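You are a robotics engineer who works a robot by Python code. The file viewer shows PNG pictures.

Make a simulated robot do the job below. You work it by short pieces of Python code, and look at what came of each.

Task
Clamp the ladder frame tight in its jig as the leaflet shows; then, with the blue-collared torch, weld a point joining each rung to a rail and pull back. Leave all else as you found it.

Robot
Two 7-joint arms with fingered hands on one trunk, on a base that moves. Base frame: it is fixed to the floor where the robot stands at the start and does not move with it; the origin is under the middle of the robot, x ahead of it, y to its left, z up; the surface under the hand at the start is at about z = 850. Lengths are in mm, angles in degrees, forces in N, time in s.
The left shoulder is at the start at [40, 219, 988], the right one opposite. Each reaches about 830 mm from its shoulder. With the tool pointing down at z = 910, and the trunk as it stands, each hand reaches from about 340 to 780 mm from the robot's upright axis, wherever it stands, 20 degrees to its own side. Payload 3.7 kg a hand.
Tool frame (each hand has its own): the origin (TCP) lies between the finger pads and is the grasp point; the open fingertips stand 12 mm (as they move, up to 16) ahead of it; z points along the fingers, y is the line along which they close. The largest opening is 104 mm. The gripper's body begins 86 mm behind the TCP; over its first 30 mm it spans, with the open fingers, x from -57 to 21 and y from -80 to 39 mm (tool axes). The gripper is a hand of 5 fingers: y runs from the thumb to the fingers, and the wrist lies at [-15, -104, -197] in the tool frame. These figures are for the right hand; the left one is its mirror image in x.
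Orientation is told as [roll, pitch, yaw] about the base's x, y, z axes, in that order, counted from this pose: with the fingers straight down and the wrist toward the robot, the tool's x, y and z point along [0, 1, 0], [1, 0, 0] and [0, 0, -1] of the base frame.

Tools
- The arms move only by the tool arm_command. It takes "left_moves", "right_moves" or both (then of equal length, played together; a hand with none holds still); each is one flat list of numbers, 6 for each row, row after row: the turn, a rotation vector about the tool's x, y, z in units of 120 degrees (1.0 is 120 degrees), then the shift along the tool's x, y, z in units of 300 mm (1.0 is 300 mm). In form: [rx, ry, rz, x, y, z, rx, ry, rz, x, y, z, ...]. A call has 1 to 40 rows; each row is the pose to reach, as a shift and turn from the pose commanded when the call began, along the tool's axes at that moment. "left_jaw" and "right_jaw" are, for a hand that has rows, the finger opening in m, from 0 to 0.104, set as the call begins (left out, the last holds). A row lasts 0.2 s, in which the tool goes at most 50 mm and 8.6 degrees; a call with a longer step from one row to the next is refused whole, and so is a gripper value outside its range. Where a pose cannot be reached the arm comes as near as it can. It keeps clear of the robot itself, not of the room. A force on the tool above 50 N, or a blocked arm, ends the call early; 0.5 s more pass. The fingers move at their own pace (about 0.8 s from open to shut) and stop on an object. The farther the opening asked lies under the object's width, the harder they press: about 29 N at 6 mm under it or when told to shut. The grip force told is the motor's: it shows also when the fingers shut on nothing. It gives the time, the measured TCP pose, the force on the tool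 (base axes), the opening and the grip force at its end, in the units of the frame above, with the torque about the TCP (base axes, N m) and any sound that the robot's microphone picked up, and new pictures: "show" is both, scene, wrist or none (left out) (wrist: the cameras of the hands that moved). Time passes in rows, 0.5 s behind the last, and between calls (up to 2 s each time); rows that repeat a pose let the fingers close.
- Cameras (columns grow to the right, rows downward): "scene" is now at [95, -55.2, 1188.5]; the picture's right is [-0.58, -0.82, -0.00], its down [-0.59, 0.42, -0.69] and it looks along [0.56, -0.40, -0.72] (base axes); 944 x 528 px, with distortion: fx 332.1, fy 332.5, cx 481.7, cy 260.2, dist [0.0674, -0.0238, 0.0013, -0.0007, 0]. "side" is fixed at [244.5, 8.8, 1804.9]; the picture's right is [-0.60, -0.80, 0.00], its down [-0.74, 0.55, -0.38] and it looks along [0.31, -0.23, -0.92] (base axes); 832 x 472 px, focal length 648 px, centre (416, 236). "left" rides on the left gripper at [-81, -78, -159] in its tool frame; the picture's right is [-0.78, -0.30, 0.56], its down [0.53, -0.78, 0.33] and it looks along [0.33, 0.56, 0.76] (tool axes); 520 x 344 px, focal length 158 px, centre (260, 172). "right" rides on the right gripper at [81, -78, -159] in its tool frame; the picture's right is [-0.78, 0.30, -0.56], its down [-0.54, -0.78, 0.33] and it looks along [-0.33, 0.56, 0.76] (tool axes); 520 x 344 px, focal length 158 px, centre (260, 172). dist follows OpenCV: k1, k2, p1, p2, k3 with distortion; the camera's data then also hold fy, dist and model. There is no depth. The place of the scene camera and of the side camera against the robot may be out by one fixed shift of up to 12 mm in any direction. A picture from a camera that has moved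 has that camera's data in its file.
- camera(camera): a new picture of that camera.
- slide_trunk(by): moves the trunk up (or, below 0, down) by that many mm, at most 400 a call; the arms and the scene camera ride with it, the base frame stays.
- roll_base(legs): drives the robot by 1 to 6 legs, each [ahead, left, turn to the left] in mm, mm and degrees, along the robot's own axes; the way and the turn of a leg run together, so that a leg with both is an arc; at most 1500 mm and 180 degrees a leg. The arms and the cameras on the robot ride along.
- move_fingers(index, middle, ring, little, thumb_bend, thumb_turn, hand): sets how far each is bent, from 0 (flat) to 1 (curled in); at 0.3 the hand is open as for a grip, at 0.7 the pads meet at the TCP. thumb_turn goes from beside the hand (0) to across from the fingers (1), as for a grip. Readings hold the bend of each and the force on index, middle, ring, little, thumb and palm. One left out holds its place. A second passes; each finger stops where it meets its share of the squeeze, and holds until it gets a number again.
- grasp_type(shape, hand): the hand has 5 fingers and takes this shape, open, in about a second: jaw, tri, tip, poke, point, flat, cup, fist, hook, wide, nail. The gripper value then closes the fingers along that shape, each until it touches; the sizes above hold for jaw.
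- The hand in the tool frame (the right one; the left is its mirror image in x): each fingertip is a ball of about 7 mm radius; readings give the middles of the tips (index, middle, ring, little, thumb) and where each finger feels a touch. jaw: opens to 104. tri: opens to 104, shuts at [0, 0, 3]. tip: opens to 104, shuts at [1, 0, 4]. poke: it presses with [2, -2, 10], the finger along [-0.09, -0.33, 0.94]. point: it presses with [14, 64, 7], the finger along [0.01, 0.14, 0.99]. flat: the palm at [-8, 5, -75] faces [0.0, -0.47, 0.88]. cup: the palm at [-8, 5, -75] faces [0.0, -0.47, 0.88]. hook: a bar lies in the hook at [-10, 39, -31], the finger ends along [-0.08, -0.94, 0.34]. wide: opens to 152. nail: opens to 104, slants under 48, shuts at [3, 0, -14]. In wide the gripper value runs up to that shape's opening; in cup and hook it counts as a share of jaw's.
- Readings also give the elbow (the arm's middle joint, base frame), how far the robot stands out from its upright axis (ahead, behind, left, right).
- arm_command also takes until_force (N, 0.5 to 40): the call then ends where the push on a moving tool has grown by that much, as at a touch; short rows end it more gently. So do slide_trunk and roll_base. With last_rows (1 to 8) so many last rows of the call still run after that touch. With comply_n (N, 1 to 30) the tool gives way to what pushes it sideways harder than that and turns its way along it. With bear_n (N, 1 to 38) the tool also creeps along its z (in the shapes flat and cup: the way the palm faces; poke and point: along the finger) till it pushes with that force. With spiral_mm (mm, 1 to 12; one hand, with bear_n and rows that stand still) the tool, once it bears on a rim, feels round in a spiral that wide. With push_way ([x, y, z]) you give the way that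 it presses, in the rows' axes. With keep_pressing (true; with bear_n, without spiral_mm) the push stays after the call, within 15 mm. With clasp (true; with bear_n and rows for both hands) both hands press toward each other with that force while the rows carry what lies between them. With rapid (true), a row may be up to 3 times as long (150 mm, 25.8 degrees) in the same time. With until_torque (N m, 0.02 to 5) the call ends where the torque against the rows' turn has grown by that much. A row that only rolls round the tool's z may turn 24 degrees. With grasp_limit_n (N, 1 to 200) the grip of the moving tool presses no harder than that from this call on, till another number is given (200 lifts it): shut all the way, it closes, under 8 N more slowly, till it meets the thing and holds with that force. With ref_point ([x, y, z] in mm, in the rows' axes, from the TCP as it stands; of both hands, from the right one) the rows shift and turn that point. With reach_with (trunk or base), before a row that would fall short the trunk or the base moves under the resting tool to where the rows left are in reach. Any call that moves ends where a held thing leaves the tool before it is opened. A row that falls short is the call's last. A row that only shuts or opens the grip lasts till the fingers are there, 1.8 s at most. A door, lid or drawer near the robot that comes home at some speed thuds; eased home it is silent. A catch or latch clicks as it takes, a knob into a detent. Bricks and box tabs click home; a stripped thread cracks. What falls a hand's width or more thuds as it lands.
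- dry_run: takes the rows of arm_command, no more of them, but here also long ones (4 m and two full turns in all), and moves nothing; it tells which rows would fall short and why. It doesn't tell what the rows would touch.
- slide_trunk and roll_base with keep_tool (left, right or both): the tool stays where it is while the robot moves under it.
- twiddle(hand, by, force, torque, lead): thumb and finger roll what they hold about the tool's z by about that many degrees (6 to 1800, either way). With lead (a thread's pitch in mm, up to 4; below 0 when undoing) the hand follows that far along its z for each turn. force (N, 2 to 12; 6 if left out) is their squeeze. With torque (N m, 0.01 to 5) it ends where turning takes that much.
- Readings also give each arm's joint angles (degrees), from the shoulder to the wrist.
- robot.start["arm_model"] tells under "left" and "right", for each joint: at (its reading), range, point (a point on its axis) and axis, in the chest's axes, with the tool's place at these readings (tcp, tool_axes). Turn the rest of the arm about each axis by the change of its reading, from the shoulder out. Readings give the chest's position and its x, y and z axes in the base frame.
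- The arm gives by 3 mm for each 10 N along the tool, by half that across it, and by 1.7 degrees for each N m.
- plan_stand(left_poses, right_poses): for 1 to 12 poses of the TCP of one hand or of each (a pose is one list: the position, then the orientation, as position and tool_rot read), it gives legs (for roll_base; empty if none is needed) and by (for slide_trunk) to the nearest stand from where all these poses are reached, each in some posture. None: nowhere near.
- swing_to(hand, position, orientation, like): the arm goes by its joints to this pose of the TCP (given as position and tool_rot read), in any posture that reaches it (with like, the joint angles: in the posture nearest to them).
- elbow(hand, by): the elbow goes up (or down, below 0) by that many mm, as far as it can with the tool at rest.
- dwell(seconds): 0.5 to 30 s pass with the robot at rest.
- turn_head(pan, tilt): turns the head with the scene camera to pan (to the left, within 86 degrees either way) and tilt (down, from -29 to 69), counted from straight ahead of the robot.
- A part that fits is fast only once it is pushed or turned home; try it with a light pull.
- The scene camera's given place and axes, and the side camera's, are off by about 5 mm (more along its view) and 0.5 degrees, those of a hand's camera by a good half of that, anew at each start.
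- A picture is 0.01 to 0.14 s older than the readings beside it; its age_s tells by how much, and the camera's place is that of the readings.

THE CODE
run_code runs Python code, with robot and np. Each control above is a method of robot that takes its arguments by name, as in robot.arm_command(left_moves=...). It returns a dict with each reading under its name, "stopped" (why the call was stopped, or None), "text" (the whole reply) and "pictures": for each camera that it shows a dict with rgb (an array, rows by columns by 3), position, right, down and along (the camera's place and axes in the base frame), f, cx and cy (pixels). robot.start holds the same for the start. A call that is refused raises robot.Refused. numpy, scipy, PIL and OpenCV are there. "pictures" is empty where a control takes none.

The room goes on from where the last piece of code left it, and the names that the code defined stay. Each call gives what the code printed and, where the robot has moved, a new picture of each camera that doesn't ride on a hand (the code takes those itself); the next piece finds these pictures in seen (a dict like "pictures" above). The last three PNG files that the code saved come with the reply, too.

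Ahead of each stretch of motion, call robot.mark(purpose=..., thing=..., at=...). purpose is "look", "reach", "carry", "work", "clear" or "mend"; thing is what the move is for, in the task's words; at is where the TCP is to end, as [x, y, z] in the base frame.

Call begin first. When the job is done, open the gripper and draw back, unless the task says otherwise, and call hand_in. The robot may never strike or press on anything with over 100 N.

Request:
begin()

```text
The code runs in /workdir/runs/start0.
time: 0.0
left_position: [568.6, -19.3, 1008.9]
left_tool_rot: [0.0, 0.0, 0.0]
left_force: [0.0, -0.4, -0.8]
left_ft_torque: [-0.01, 0.0, -0.01]
left_finger_gap: 103.8
left_grip_force: 0.1
left_shape: jaw
left_bend: [0.3, 0.3, 0.3, 0.3, 0.3, 0.97]
left_finger forces: [0.1, 0.0, 0.0, 0.0, 0.1, 0.1]
left_fingertips: [[-6.1, 58.0, 3.0], [11.3, 58.8, 4.0], [27.4, 60.1, 0.5], [43.1, 56.7, -19.5], [0.1, -59.3, 2.4]]
left_joint angles: [94.7, -0.4, -49.9, 68.7, 42.8, -108.4, 48.9]
left_elbow: [355.2, 203.7, 1024.9]
right_position: [294.1, -393.5, 1108.4]
right_tool_rot: [-0.1, 0.0, 0.0]
right_force: [0.1, 0.2, 0.0]
right_ft_torque: [0.02, 0.03, -0.03]
right_finger_gap: 103.5
right_grip_force: 0.1
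right_shape: jaw
right_bend: [0.3, 0.3, 0.3, 0.3, 0.3, 0.97]
right_finger forces: [0.1, 0.0, 0.0, 0.0, 0.0, 0.0]
right_fingertips: [[6.2, 58.5, 2.9], [-11.6, 58.6, 5.0], [-27.3, 59.2, 0.2], [-42.6, 57.0, -19.5], [0.0, -58.7, 2.8]]
right_joint angles: [32.6, 118.7, 14.0, 106.3, 119.8, -89.9, 20.9]
right_elbow: [-26.0, -494.4, 1130.9]
trunk travel left (down, up): [-225.0, 246.0]
robot x, y, heading: [-0.7, -0.8, -0.2]
stands out: [645.0, 428.0, 282.0, 573.0]
chest position: [0.9, -2.6, 987.1]
chest axes: [[1.0, 0.0, -0.0006], [0.0, 1.0, 0.002], [0.0006, -0.002, 1.0]]
head pan, tilt: [-35.4, 46.2]
at 0 s; pictures: scene, side
```

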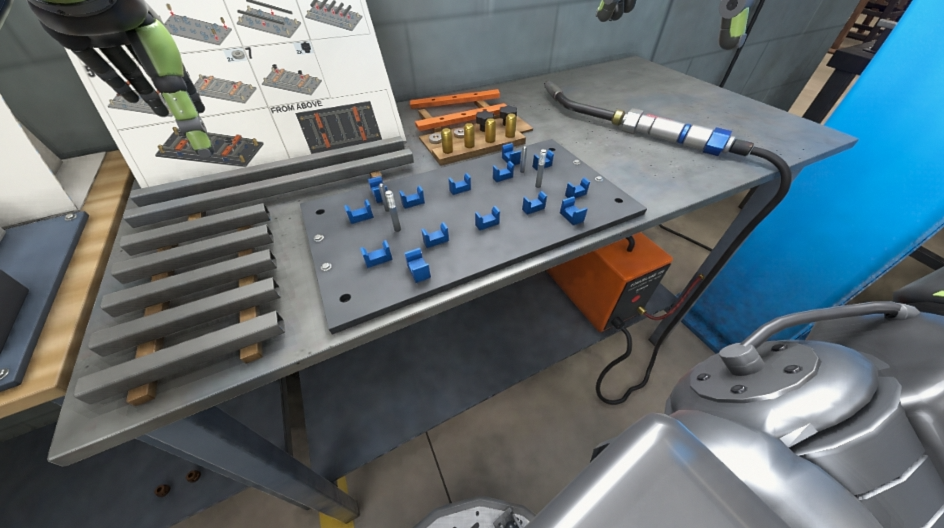

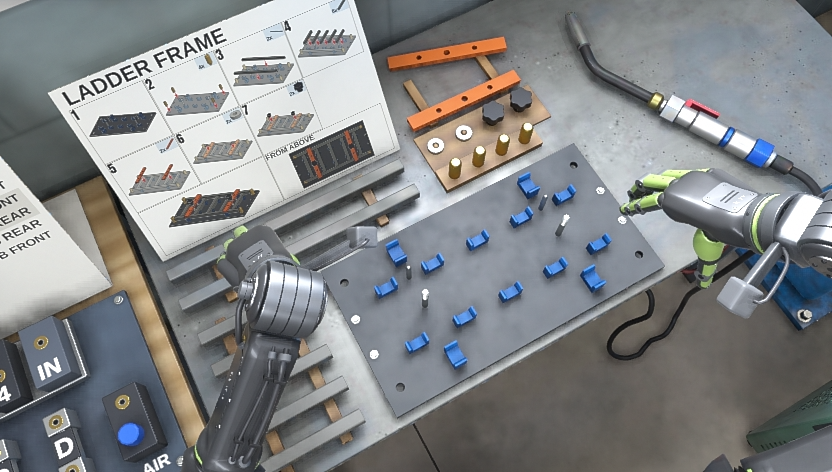

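```python
import numpy as np, cv2, json
from PIL import Image
print(robot.start.keys())
P=robot.start['pictures']
for k,v in P.items():
    print(k,{kk:(vv if kk!='rgb' else vv.shape) for kk,vv in v.items()})
print(robot.start['arm_model'])
def crop(img,x0,y0,x1,y1,s,name):
    c=img[y0:y1,x0:x1]
    c=cv2.resize(c,None,fx=s,fy=s,interpolation=cv2.INTER_CUBIC)
    Image.fromarray(c).save(name)
crop(P['side']['rgb'],40,0,420,270,4,'a.png')
crop(P['side']['rgb'],320,0,832,430,3,'b.png')
crop(P['scene']['rgb'],60,0,660,420,2.5,'c.png')
```

```text
dict_keys(['stopped', 'text', 'time', 'left_position', 'left_tool_rot', 'left_force', 'left_ft_torque', 'left_finger_gap', 'left_grip_force', 'left_shape', 'left_bend', 'left_finger forces', 'left_fingertips', 'left_joint angles', 'left_elbow', 'right_position', 'right_tool_rot', 'right_force', 'right_ft_torque', 'right_finger_gap', 'right_grip_force', 'right_shape', 'right_bend', 'right_finger forces', 'right_fingertips', 'right_joint angles', 'right_elbow', 'trunk travel left (down, up)', 'robot x, y, heading', 'stands out', 'chest position', 'chest axes', 'head pan, tilt', 'pictures', 'arm_model'])
scene {'position': array([  95. ,  -55.2, 1188.5]), 'right': array([-0.5791, -0.8153, -0.0013]), 'down': array([-0.5884,  0.4191, -0.6915]), 'along': array([ 0.5643, -0.3996, -0.7224]), 'f': 332.1, 'cx': 481.7, 'cy': 260.2, 'fy': 332.5, 'dist': array([ 0.0674, -0.0238,  0.0013, -0.0007,  0.    ]), 'model': 'radial', 'age_s': 0.037, 'rgb': (528, 944, 3)}
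right {'position': array([ 217.5, -313.4, 1267.8]), 'right': array([ 0.2964, -0.7775,  0.5546]), 'down': array([-0.777 , -0.534 , -0.3332]), 'along': array([ 0.5553, -0.3321, -0.7624]), 'f': 157.5, 'cx': 260.0, 'cy': 172.0, 'age_s': 0.022, 'rgb': (344, 520, 3)}
left {'position': array([ 491.6, -101.3, 1168.1]), 'right': array([-0.2979, -0.7746, -0.5579]), 'down': array([-0.7757,  0.537 , -0.3313]), 'along': array([ 0.5562,  0.3341, -0.7609]), 'f': 157.5, 'cx': 260.0, 'cy': 172.0, 'age_s': 0.034, 'rgb': (344, 520, 3)}
side {'position': array([ 244.5,    8.8, 1804.9]), 'right': array([-0.5994, -0.8004,  0.    ]), 'down': array([-0.7391,  0.5535, -0.3839]), 'along': array([ 0.3072, -0.2301, -0.9234]), 'f': 648.4, 'cx': 416.0, 'cy': 236.0, 'age_s': 0.075, 'rgb': (472, 832, 3)}
{'left': {'at': [94.71, -0.36, -49.87, 68.7, 42.78, -108.38, 48.92], 'range': [[-66.0, 170.0], [-23.0, 147.0], [-147.0, 147.0], [2.0, 144.0], [-164.0, 164.0], [-115.0, 115.0], [-172.0, 172.0]], 'point': [[39.4, 152.6, 0.3], [39.4, 221.2, 0.2], [134.3, 220.6, 8.0], [354.4, 203.9, 39.3], [402.2, 142.5, 95.1], [463.5, 0.5, 220.4], [496.7, 0.3, 176.5]], 'axis': [[0.0, -1.0, 0.002], [-0.0827, 0.002, 0.9966], [-0.9966, 0.0062, -0.0827], [0.0591, -0.646, -0.761], [-0.3078, 0.7134, -0.6295], [-0.6016, -0.6585, -0.4521], [-0.6024, 0.0023, 0.7982]], 'slides': [False, False, False, False, False, False, False], 'tcp': [568.1, -15.1, 23.3], 'tool_axes': [[-0.0002, 1.0, -0.003], [1.0, 0.0002, 0.0007], [0.0007, -0.003, -1.0]]}, 'right': {'at': [32.64, 118.72, 14.02, 106.29, 119.85, -89.89, 20.88], 'range': [[-66.0, 170.0], [-23.0, 147.0], [-147.0, 147.0], [2.0, 144.0], [-164.0, 164.0], [-115.0, 115.0], [-172.0, 172.0]], 'point': [[39.4, -148.6, 0.9], [39.4, -217.1, 1.1], [14.8, -300.5, 39.7], [-28.8, -492.7, 144.0],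 [40.1, -475.2, 208.2], [188.8, -403.8, 319.8], [221.9, -403.9, 275.9]], 'axis': [[0.0, -1.0, 0.002], [-0.8418, -0.0011, -0.5398], [-0.2594, -0.8761, 0.4063], [-0.6632, 0.4675, 0.5845], [0.7466, 0.3589, 0.5602], [0.2849, -0.9334, 0.2182], [0.6027, -0.0026, -0.798]], 'slides': [False, False, False, False, False, False, False], 'tcp': [293.4, -389.4, 122.6], 'tool_axes': [[-0.0005, 1.0, -0.0036], [1.0, 0.0005, 0.0011], [0.0011, -0.0036, -1.0]]}}
at 0 s; pictures: a.png, b.png, c.png
```

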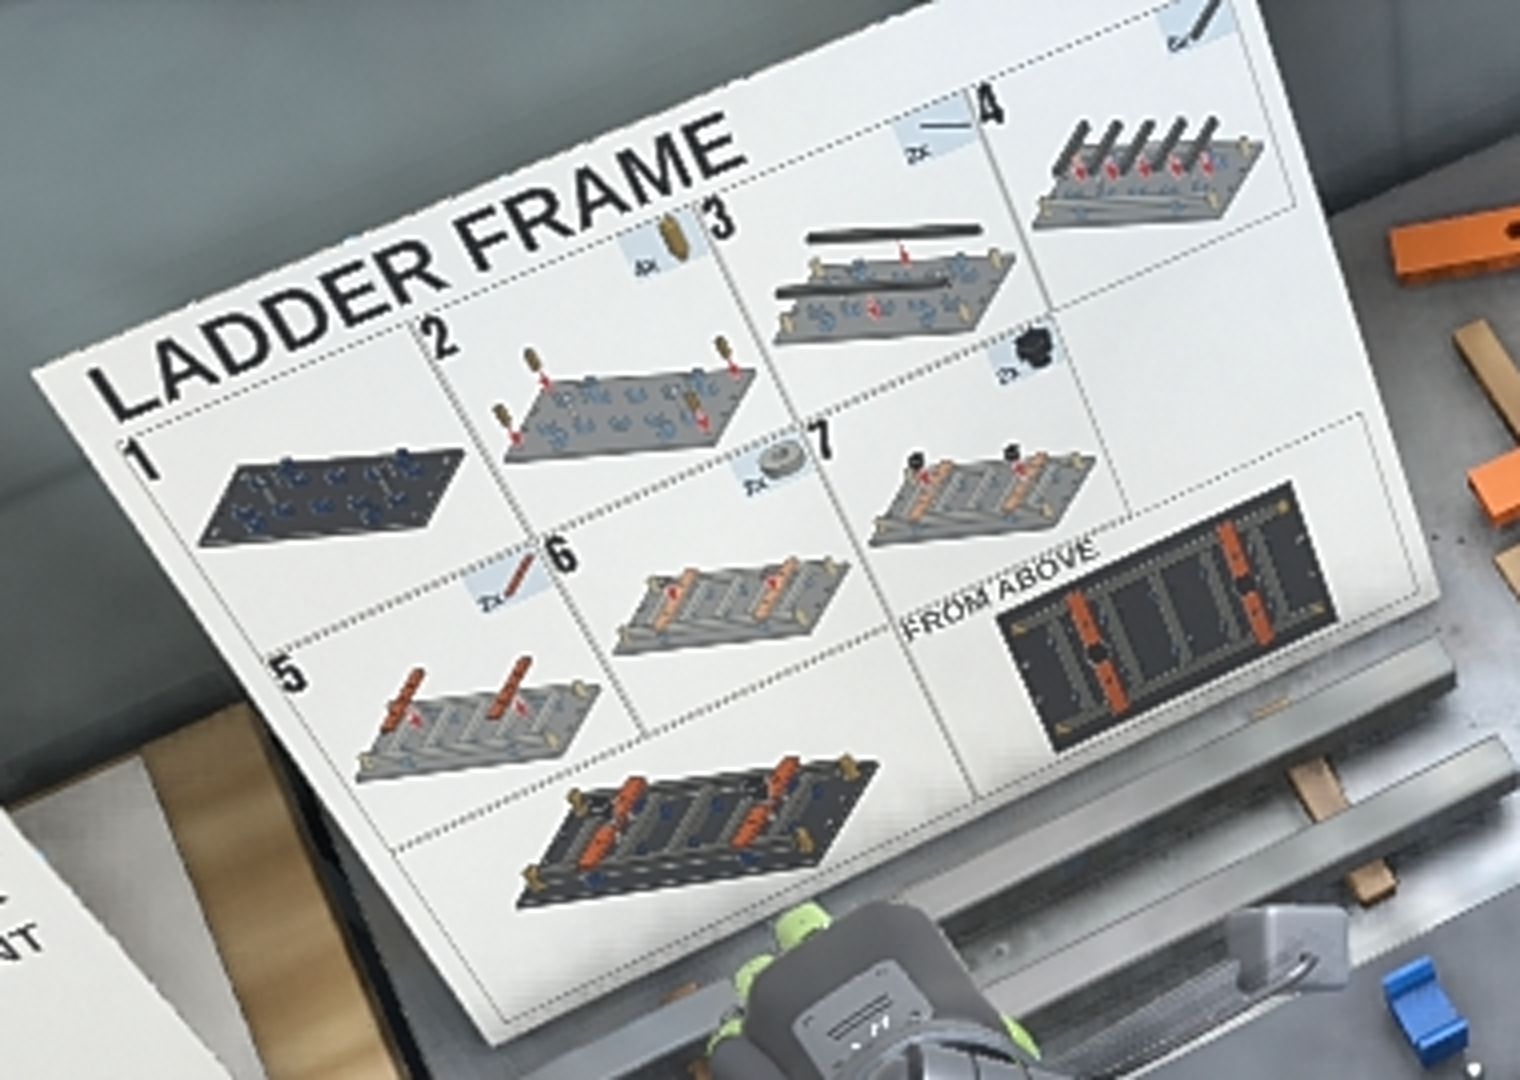

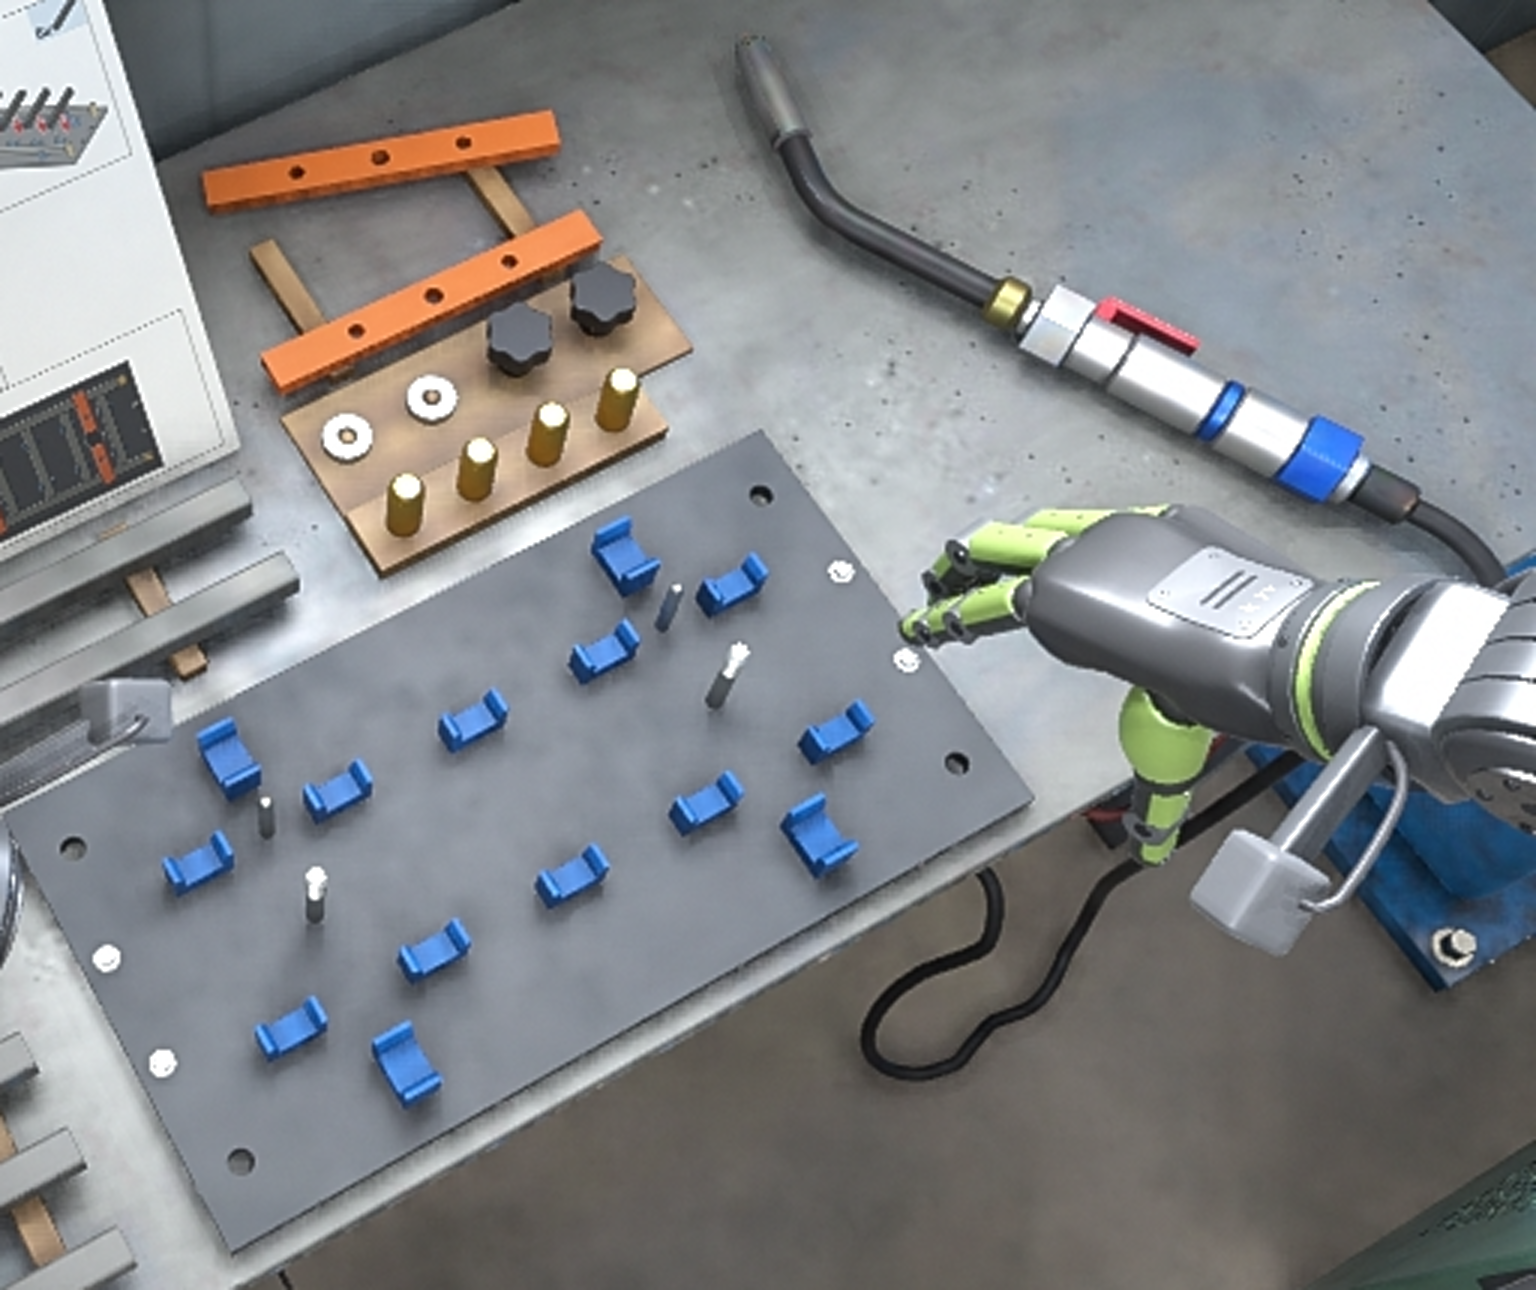

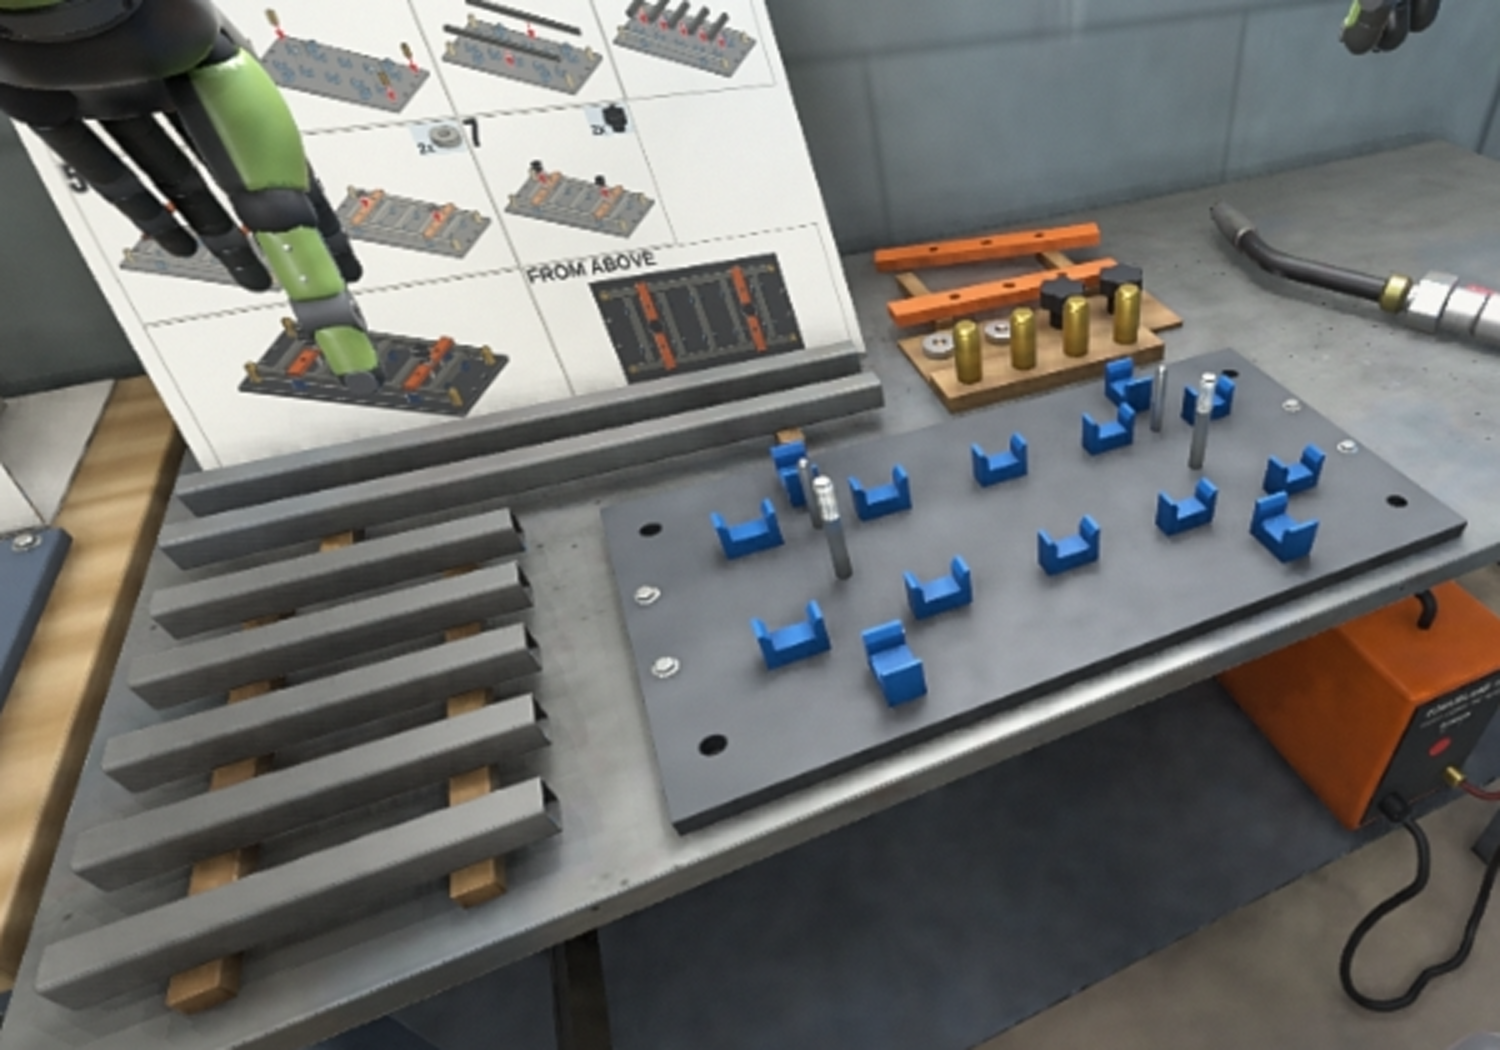

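```python
crop(P['left']['rgb'],0,0,520,344,3,'a.png')
crop(P['right']['rgb'],0,0,520,344,3,'b.png')
r=robot.camera(camera='side'); print(r.keys()); print(r['text'])
```

```text
dict_keys(['stopped', 'text', 'taken', 'pictures'])
taken
at 0 s; pictures: a.png, b.png
```

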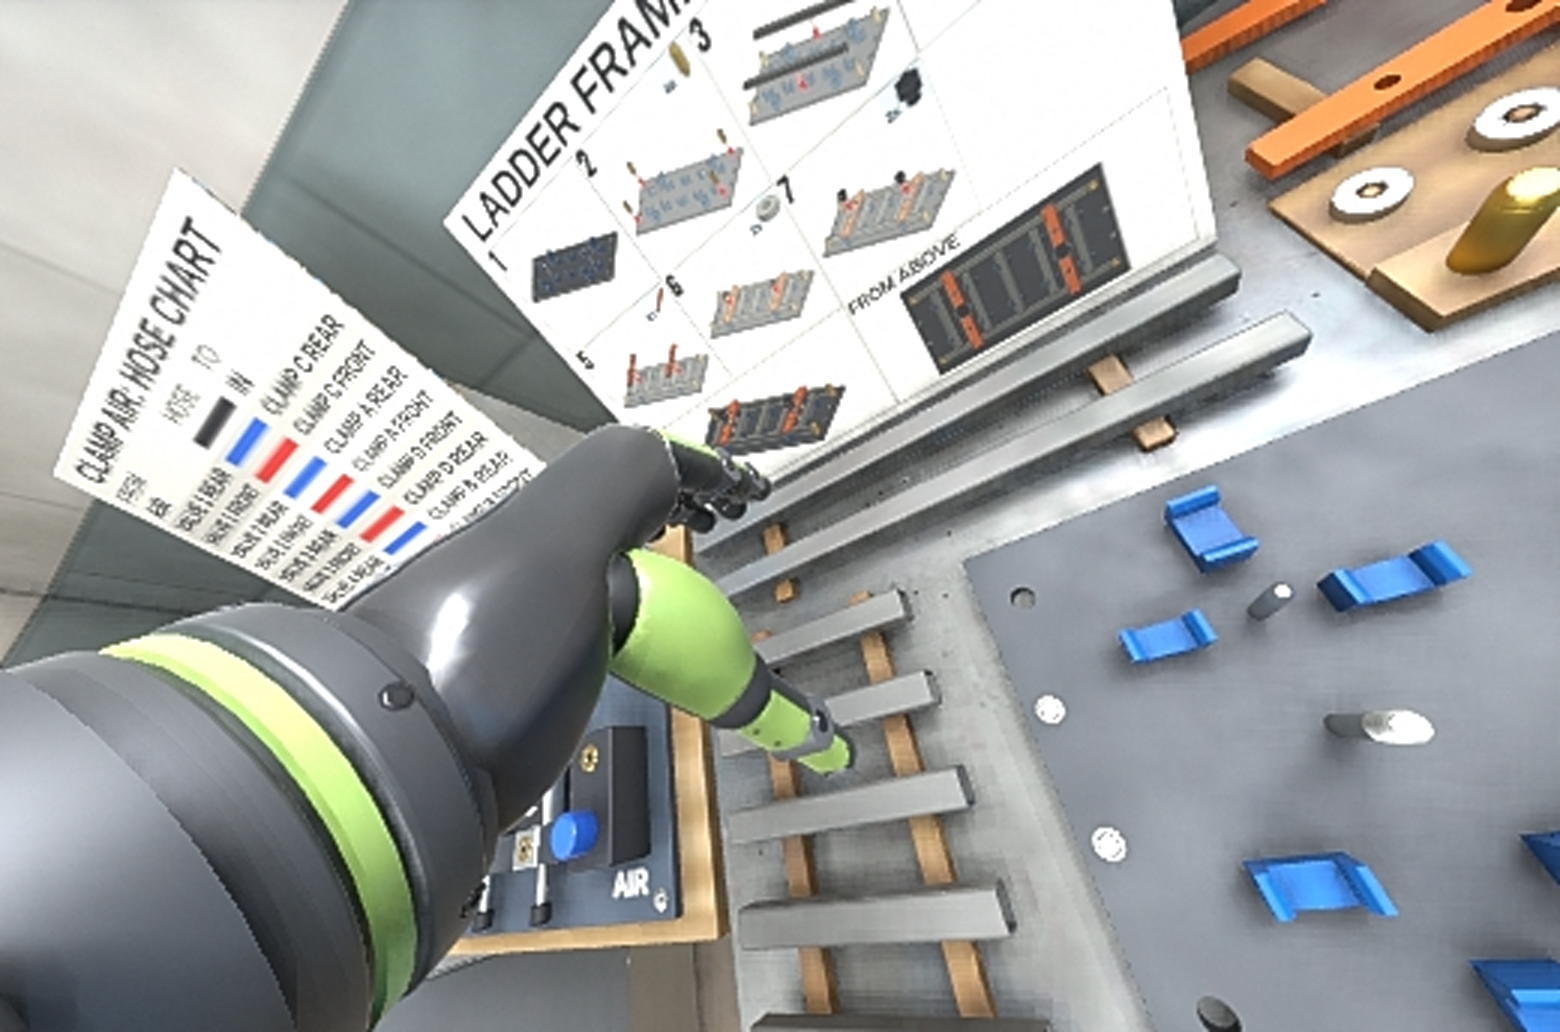

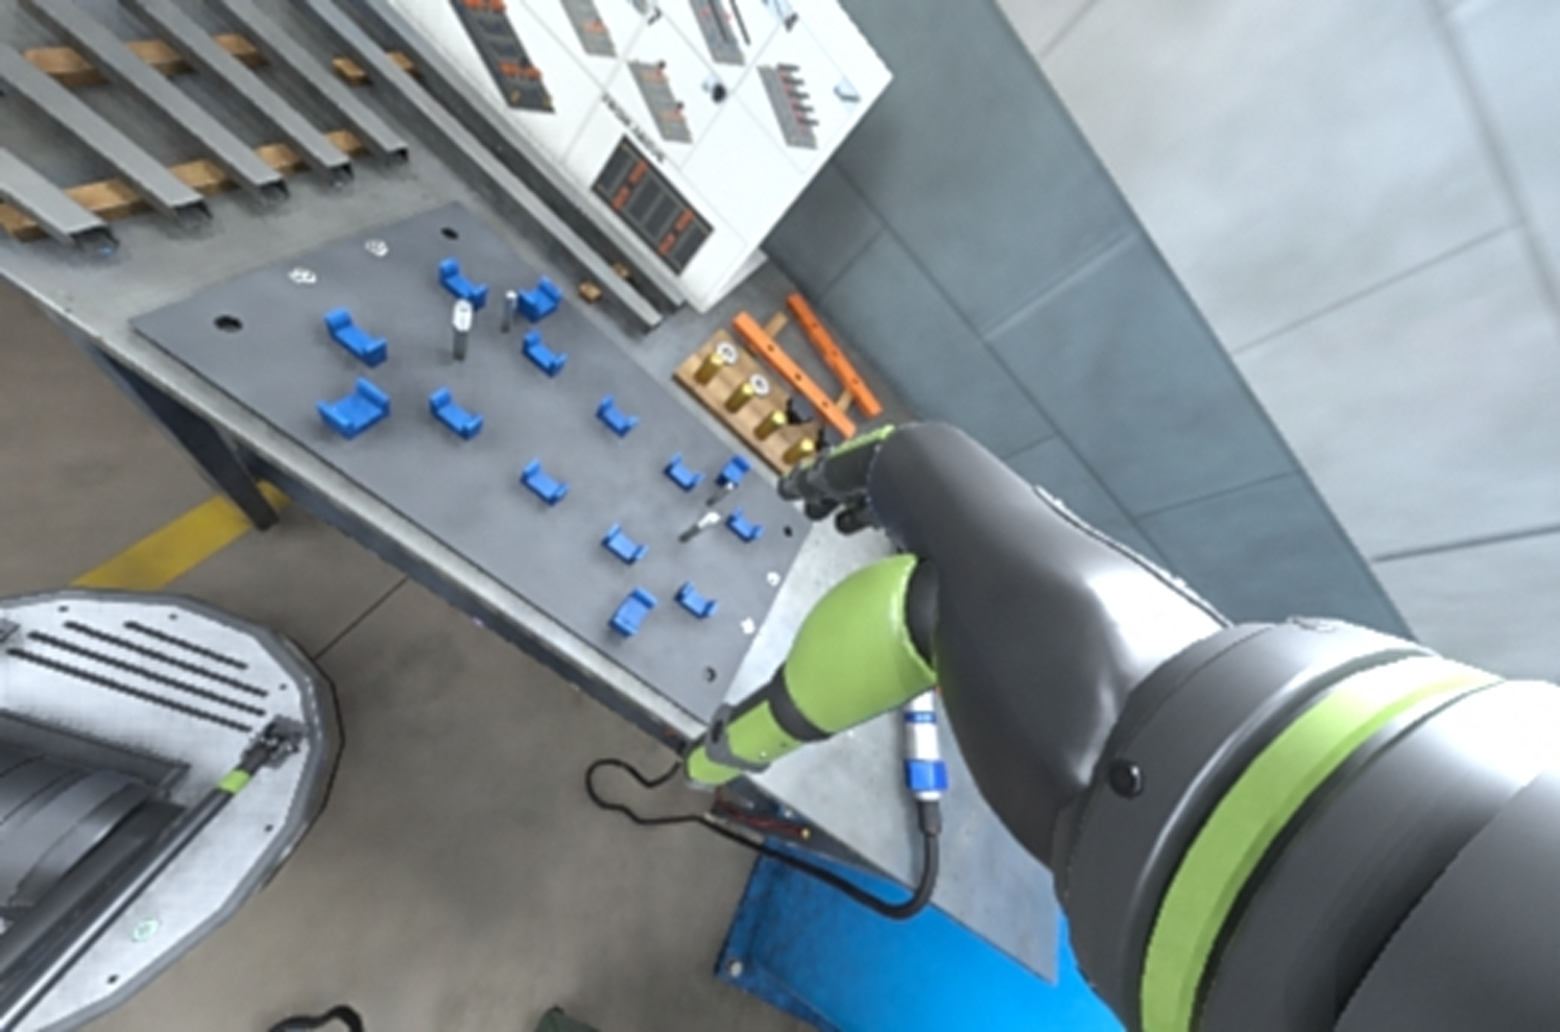

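```python
def avgpic(cam,n=6):
    ims=[];p=None
    for i in range(n):
        p=robot.camera(camera=cam)['pictures'][cam]
        ims.append(p['rgb'].astype(np.float32))
    p=dict(p); p['rgb']=np.clip(np.mean(ims,0)+0.5,0,255).astype(np.uint8); p['std']=float(np.std(ims,0).mean())
    return p
S0={c:avgpic(c) for c in ['side','scene','left','right']}
for c in S0: print(c,S0[c]['std'],S0[c]['position'],S0[c]['along'])
# leaflet corners in side
src=np.float32([[40+32/4,370/4],[40+1225/4,-75/4],[40+1440/4,603/4],[40+492/4,1045/4]])
dst=np.float32([[0,0],[1600,0],[1600,1150],[0,1150]])
H=cv2.getPerspectiveTransform(src,dst)
Image.fromarray(cv2.warpPerspective(S0['side']['rgb'],H,(1600,1150),flags=cv2.INTER_LANCZOS4)).save('a.png')
crop(S0['scene']['rgb'],270,80,410,170,10,'b.png')
crop(S0['side']['rgb'],370,20,580,210,7,'c.png')
```

```text
side 0.6672677993774414 [ 244.5    8.8 1804.9] [ 0.3072 -0.2301 -0.9234]
scene 0.6614075303077698 [  95.   -55.2 1188.5] [ 0.5643 -0.3996 -0.7224]
left 6.9125189781188965 [ 491.6 -101.3 1168.1] [ 0.5562  0.3341 -0.7609]
right 3.9024648666381836 [ 217.5 -313.4 1267.8] [ 0.5553 -0.3321 -0.7624]
at 0 s; pictures: a.png, b.png, c.png
```

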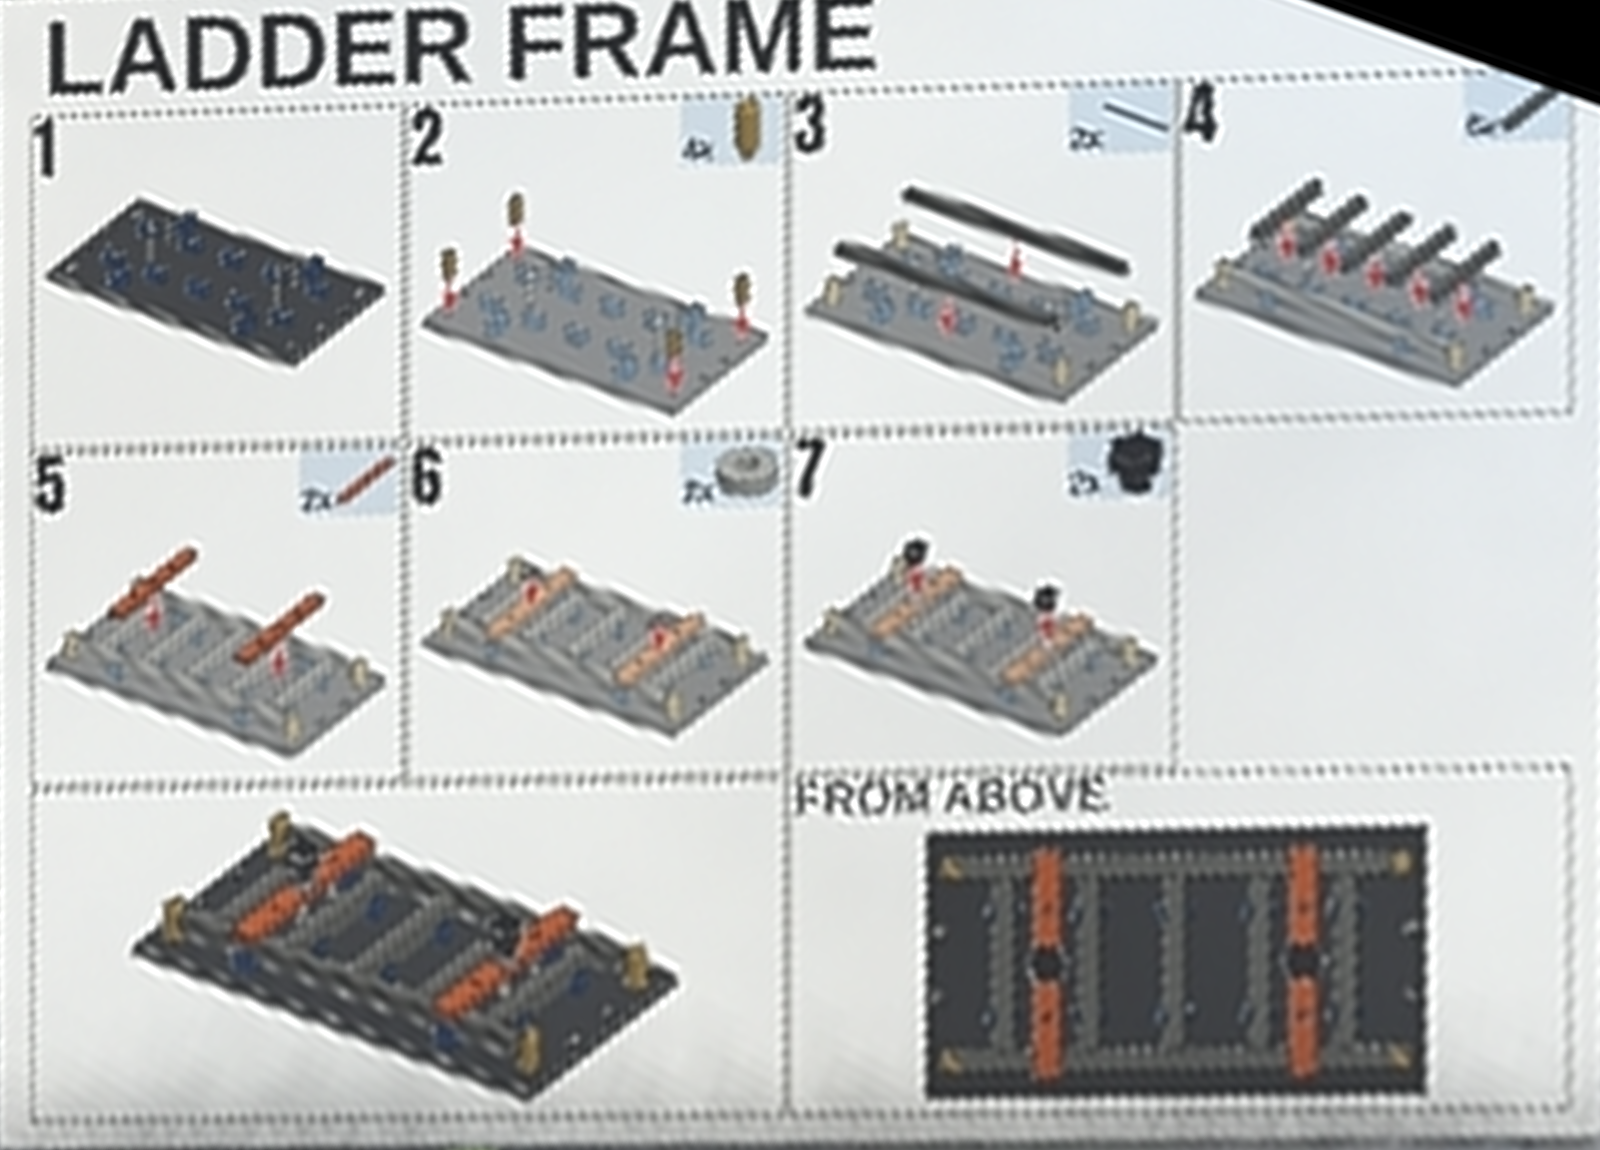

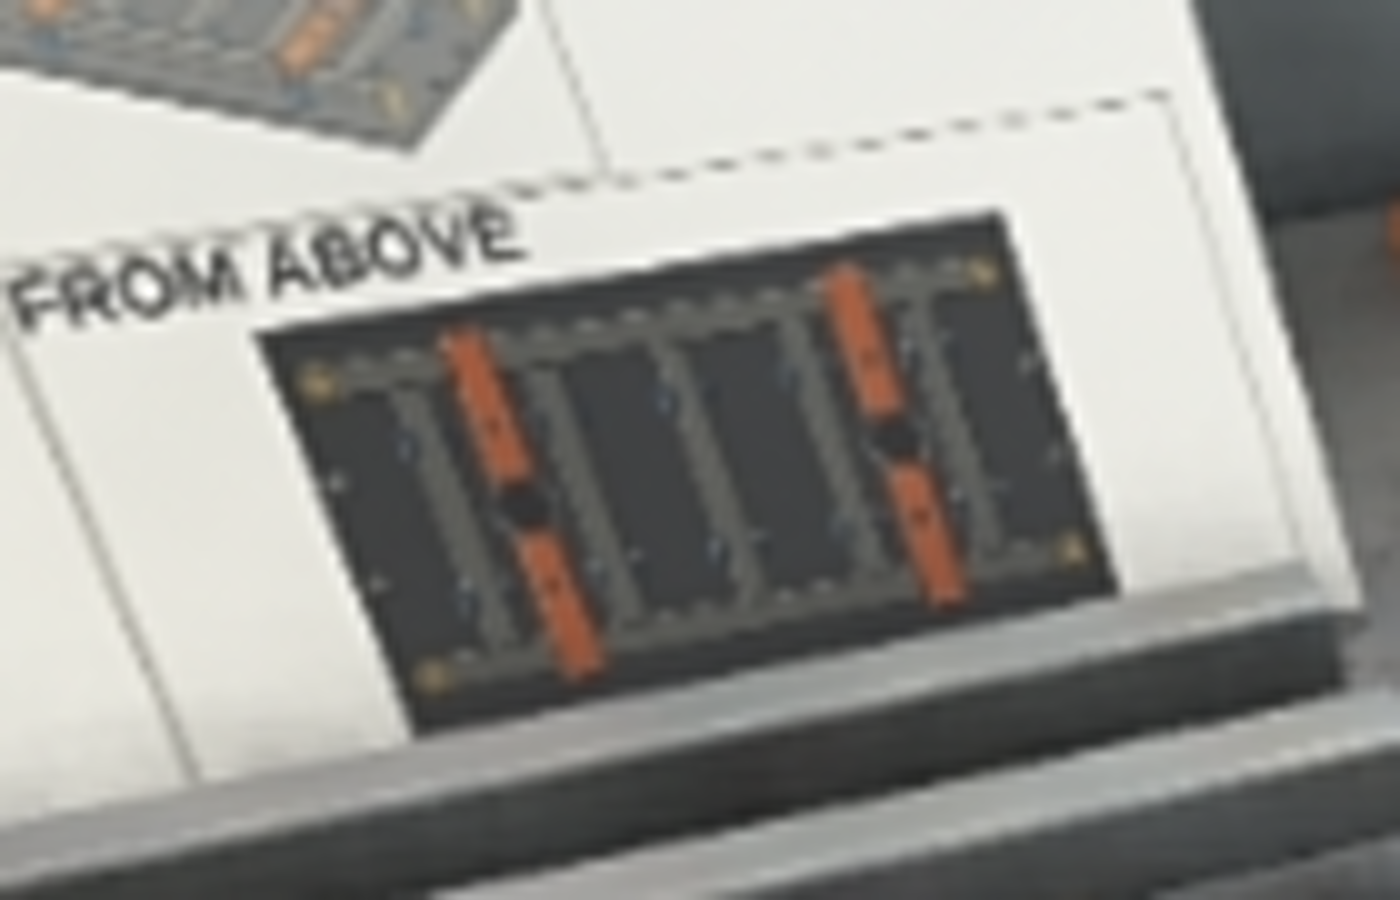

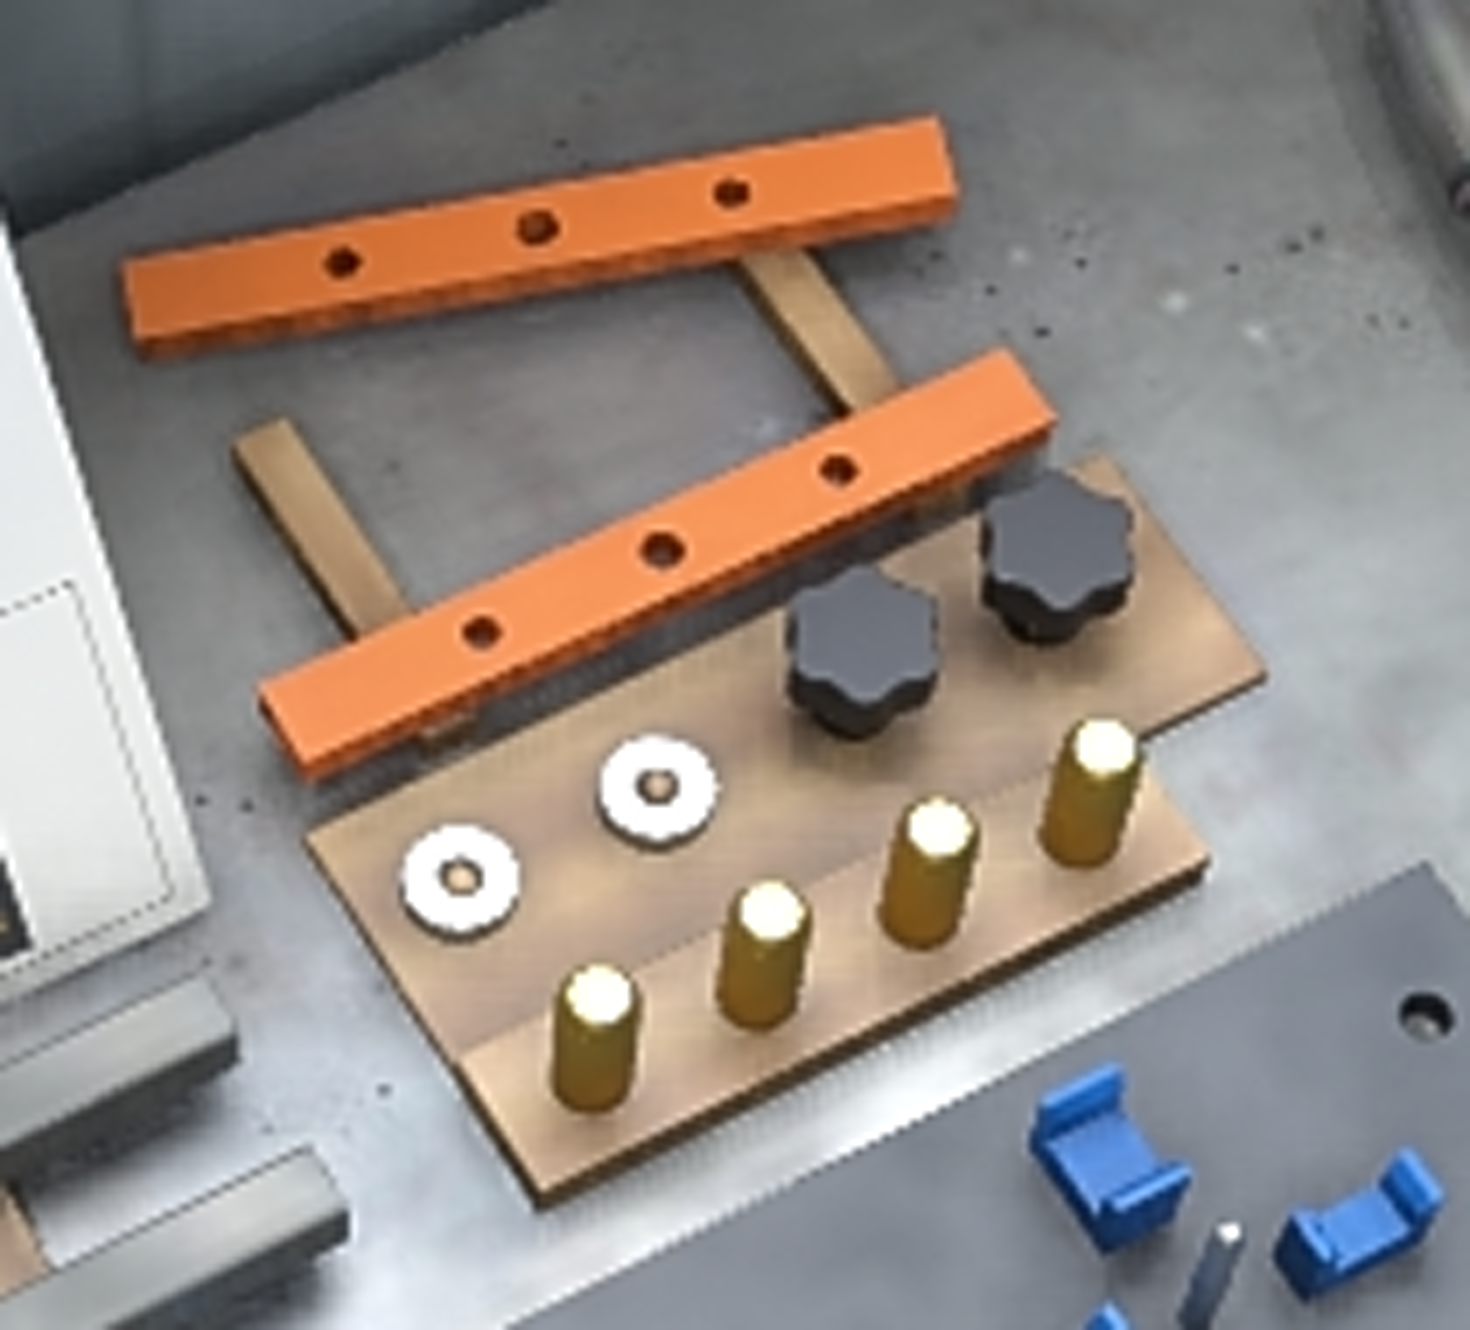

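```python
from scipy.spatial.transform import Rotation as Rot
from scipy.optimize import least_squares
np.set_printoptions(precision=2,suppress=True,linewidth=160)
def camR(c):
    R=np.array([c['right'],c['down'],c['along']],float)
    u,s,vt=np.linalg.svd(R); return u@vt
def proj(c,X):
    X=np.atleast_2d(np.array(X,float))
    q=(X-c['position'])@camR(c).T
    x=q[:,0]/q[:,2];y=q[:,1]/q[:,2]
    if 'dist' in c:
        k1,k2,p1,p2,k3=c['dist'];r2=x*x+y*y
        d=1+k1*r2+k2*r2**2+k3*r2**3
        x,y=x*d+2*p1*x*y+p2*(r2+2*x*x), y*d+p1*(r2+2*y*y)+2*p2*x*y
    return np.stack([c['cx']+c['f']*x,c['cy']+c.get('fy',c['f'])*y],1)
def ray(c,u,v):
    x=(u-c['cx'])/c['f'];y=(v-c['cy'])/c.get('fy',c['f'])
    if 'dist' in c:
        k1,k2,p1,p2,k3=c['dist'];x0,y0=x,y
        for i in range(30):
            r2=x*x+y*y;d=1+k1*r2+k2*r2**2+k3*r2**3
            x,y=(x0-2*p1*x*y-p2*(r2+2*x*x))/d,(y0-p1*(r2+2*y*y)-2*p2*x*y)/d
    d=camR(c).T@np.array([x,y,1.]);return d/np.linalg.norm(d)
def onz(c,u,v,z):
    d=ray(c,u,v);return c['position']+d*(z-c['position'][2])/d[2]
def tri(obs):
    A=np.zeros((3,3));b=np.zeros(3)
    for c,(u,v) in obs:
        d=ray(c,u,v);M=np.eye(3)-np.outer(d,d);A+=M;b+=M@c['position']
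    X=np.linalg.solve(A,b)
    return X,[np.round(proj(c,X)[0]-np.array(p),1) for c,p in obs]
def blob(img,u,v,r,dark=True):
    g=cv2.cvtColor(img,cv2.COLOR_RGB2GRAY).astype(float)
    for it in range(3):
        x0,y0=int(round(u-r)),int(round(v-r));x1,y1=int(round(u+r)),int(round(v+r))
        w=g[y0:y1,x0:x1]
        bg=np.median(np.r_[w[0],w[-1],w[:,0],w[:,-1]])
        m=(bg-w) if dark else (w-bg)
        pk=m.max(); m=np.clip((m-0.15*pk)/(0.35*pk),0,1)
        yy,xx=np.mgrid[y0:y1,x0:x1]
        u=((xx+.5)*m).sum()/m.sum();v=((yy+.5)*m).sum()/m.sum()
    return np.array([u,v])
def tiles(items,name,r=14,s=10,ncol=6):
    T=[]
    for img,(u,v) in items:
        M=np.array([[s,0,s*(r-u)+(s-1)/2],[0,s,s*(r-v)+(s-1)/2]],float)
        t=cv2.warpAffine(img,M,(2*r*s,2*r*s),flags=cv2.INTER_CUBIC)
        cv2.drawMarker(t,(r*s,r*s),(255,0,0),cv2.MARKER_CROSS,14,1)
        t[0]=255;t[:,0]=255
        T.append(t)
    while len(T)%ncol: T.append(np.zeros_like(T[0]))
    Image.fromarray(np.vstack([np.hstack(T[i:i+ncol]) for i in range(0,len(T),ncol)])).save(name)
sd=lambda X,Y:(320+X/3,Y/3)
sc=lambda X,Y:(60+X/2.5,Y/2.5)
h3=lambda X,Y:(X/3,Y/3)
F={
'hNL':{'side':sd(241,1161),'scene':sc(712,745),'right':h3(228,323)},
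'hFL':{'side':sd(73,848),'scene':sc(650,528),'right':h3(449,233),'left':h3(1022,597)},
'hFR':{'side':sd(761,494),'scene':sc(1229,373),'right':h3(788,531)},
'hNR':{'side':sd(957,763),'scene':sc(1396,501),'right':h3(710,674)},
'bNL':{'side':sd(162,1063),'scene':sc(665,665),'right':h3(302,276),'left':h3(1108,844)},
'bFL':{'side':sd(106,958),'scene':sc(647,594),'right':h3(376,248),'left':h3(1050,709)},
'bFR':{'side':sd(841,571),'scene':sc(1291,404),'right':h3(773,579)},
'bNR':{'side':sd(906,659),'scene':sc(1346,446),'right':h3(748,626)},
}
it=[]
for k,o in F.items():
    for c in o:
        o[c]=blob(S0[c]['rgb'],*o[c],8 if c in('side','scene','left') else 6,dark=k[0]=='h'); it.append((S0[c]['rgb'],o[c]))
    print(k,*tri([(S0[c],o[c]) for c in o]))
tiles(it,'a.png',r=10,s=10,ncol=7)
```

```text
hNL [382.04 -65.98 873.04] [array([-0.7,  0.6]), array([2.6, 0.3]), array([-0.2, -1.1])]
hFL [561.97 -91.95 871.09] [array([-0.8, -0.9]), array([1.8, 1.3]), array([ 1.3, -1. ]), array([0.1, 2.6])]
hFR [ 505.88 -510.89  858.01] [array([-1.4,  0.5]), array([-0. , -0.7]), array([0.2, 0.7])]
hNR [ 323.   -479.55  872.24] [array([0.4, 1.1]), array([-0.4,  0.2]), array([ 0.6, -0.3])]
bNL [446.17 -63.39 869.33] [array([-1.7, -1.4]), array([2.3, 2.1]), array([ 1.7, -0.9]), array([1. , 3.9])]
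bFL [504.54 -72.15 870.7 ] [array([-0.7, -1.9]), array([1.9, 2.2]), array([ 1.1, -1.2]), array([0.2, 2.9])]
bFR [ 439.33 -521.64  868.27] [array([1.2, 0.7]), array([4.2, 2.3]), array([ 0.2, -3.5])]
bNR [ 379.96 -504.6   872.06] [array([ 2.2, -0.4]), array([2.1, 1.4]), array([-0.5, -2.4])]
at 0 s; pictures: a.png
```

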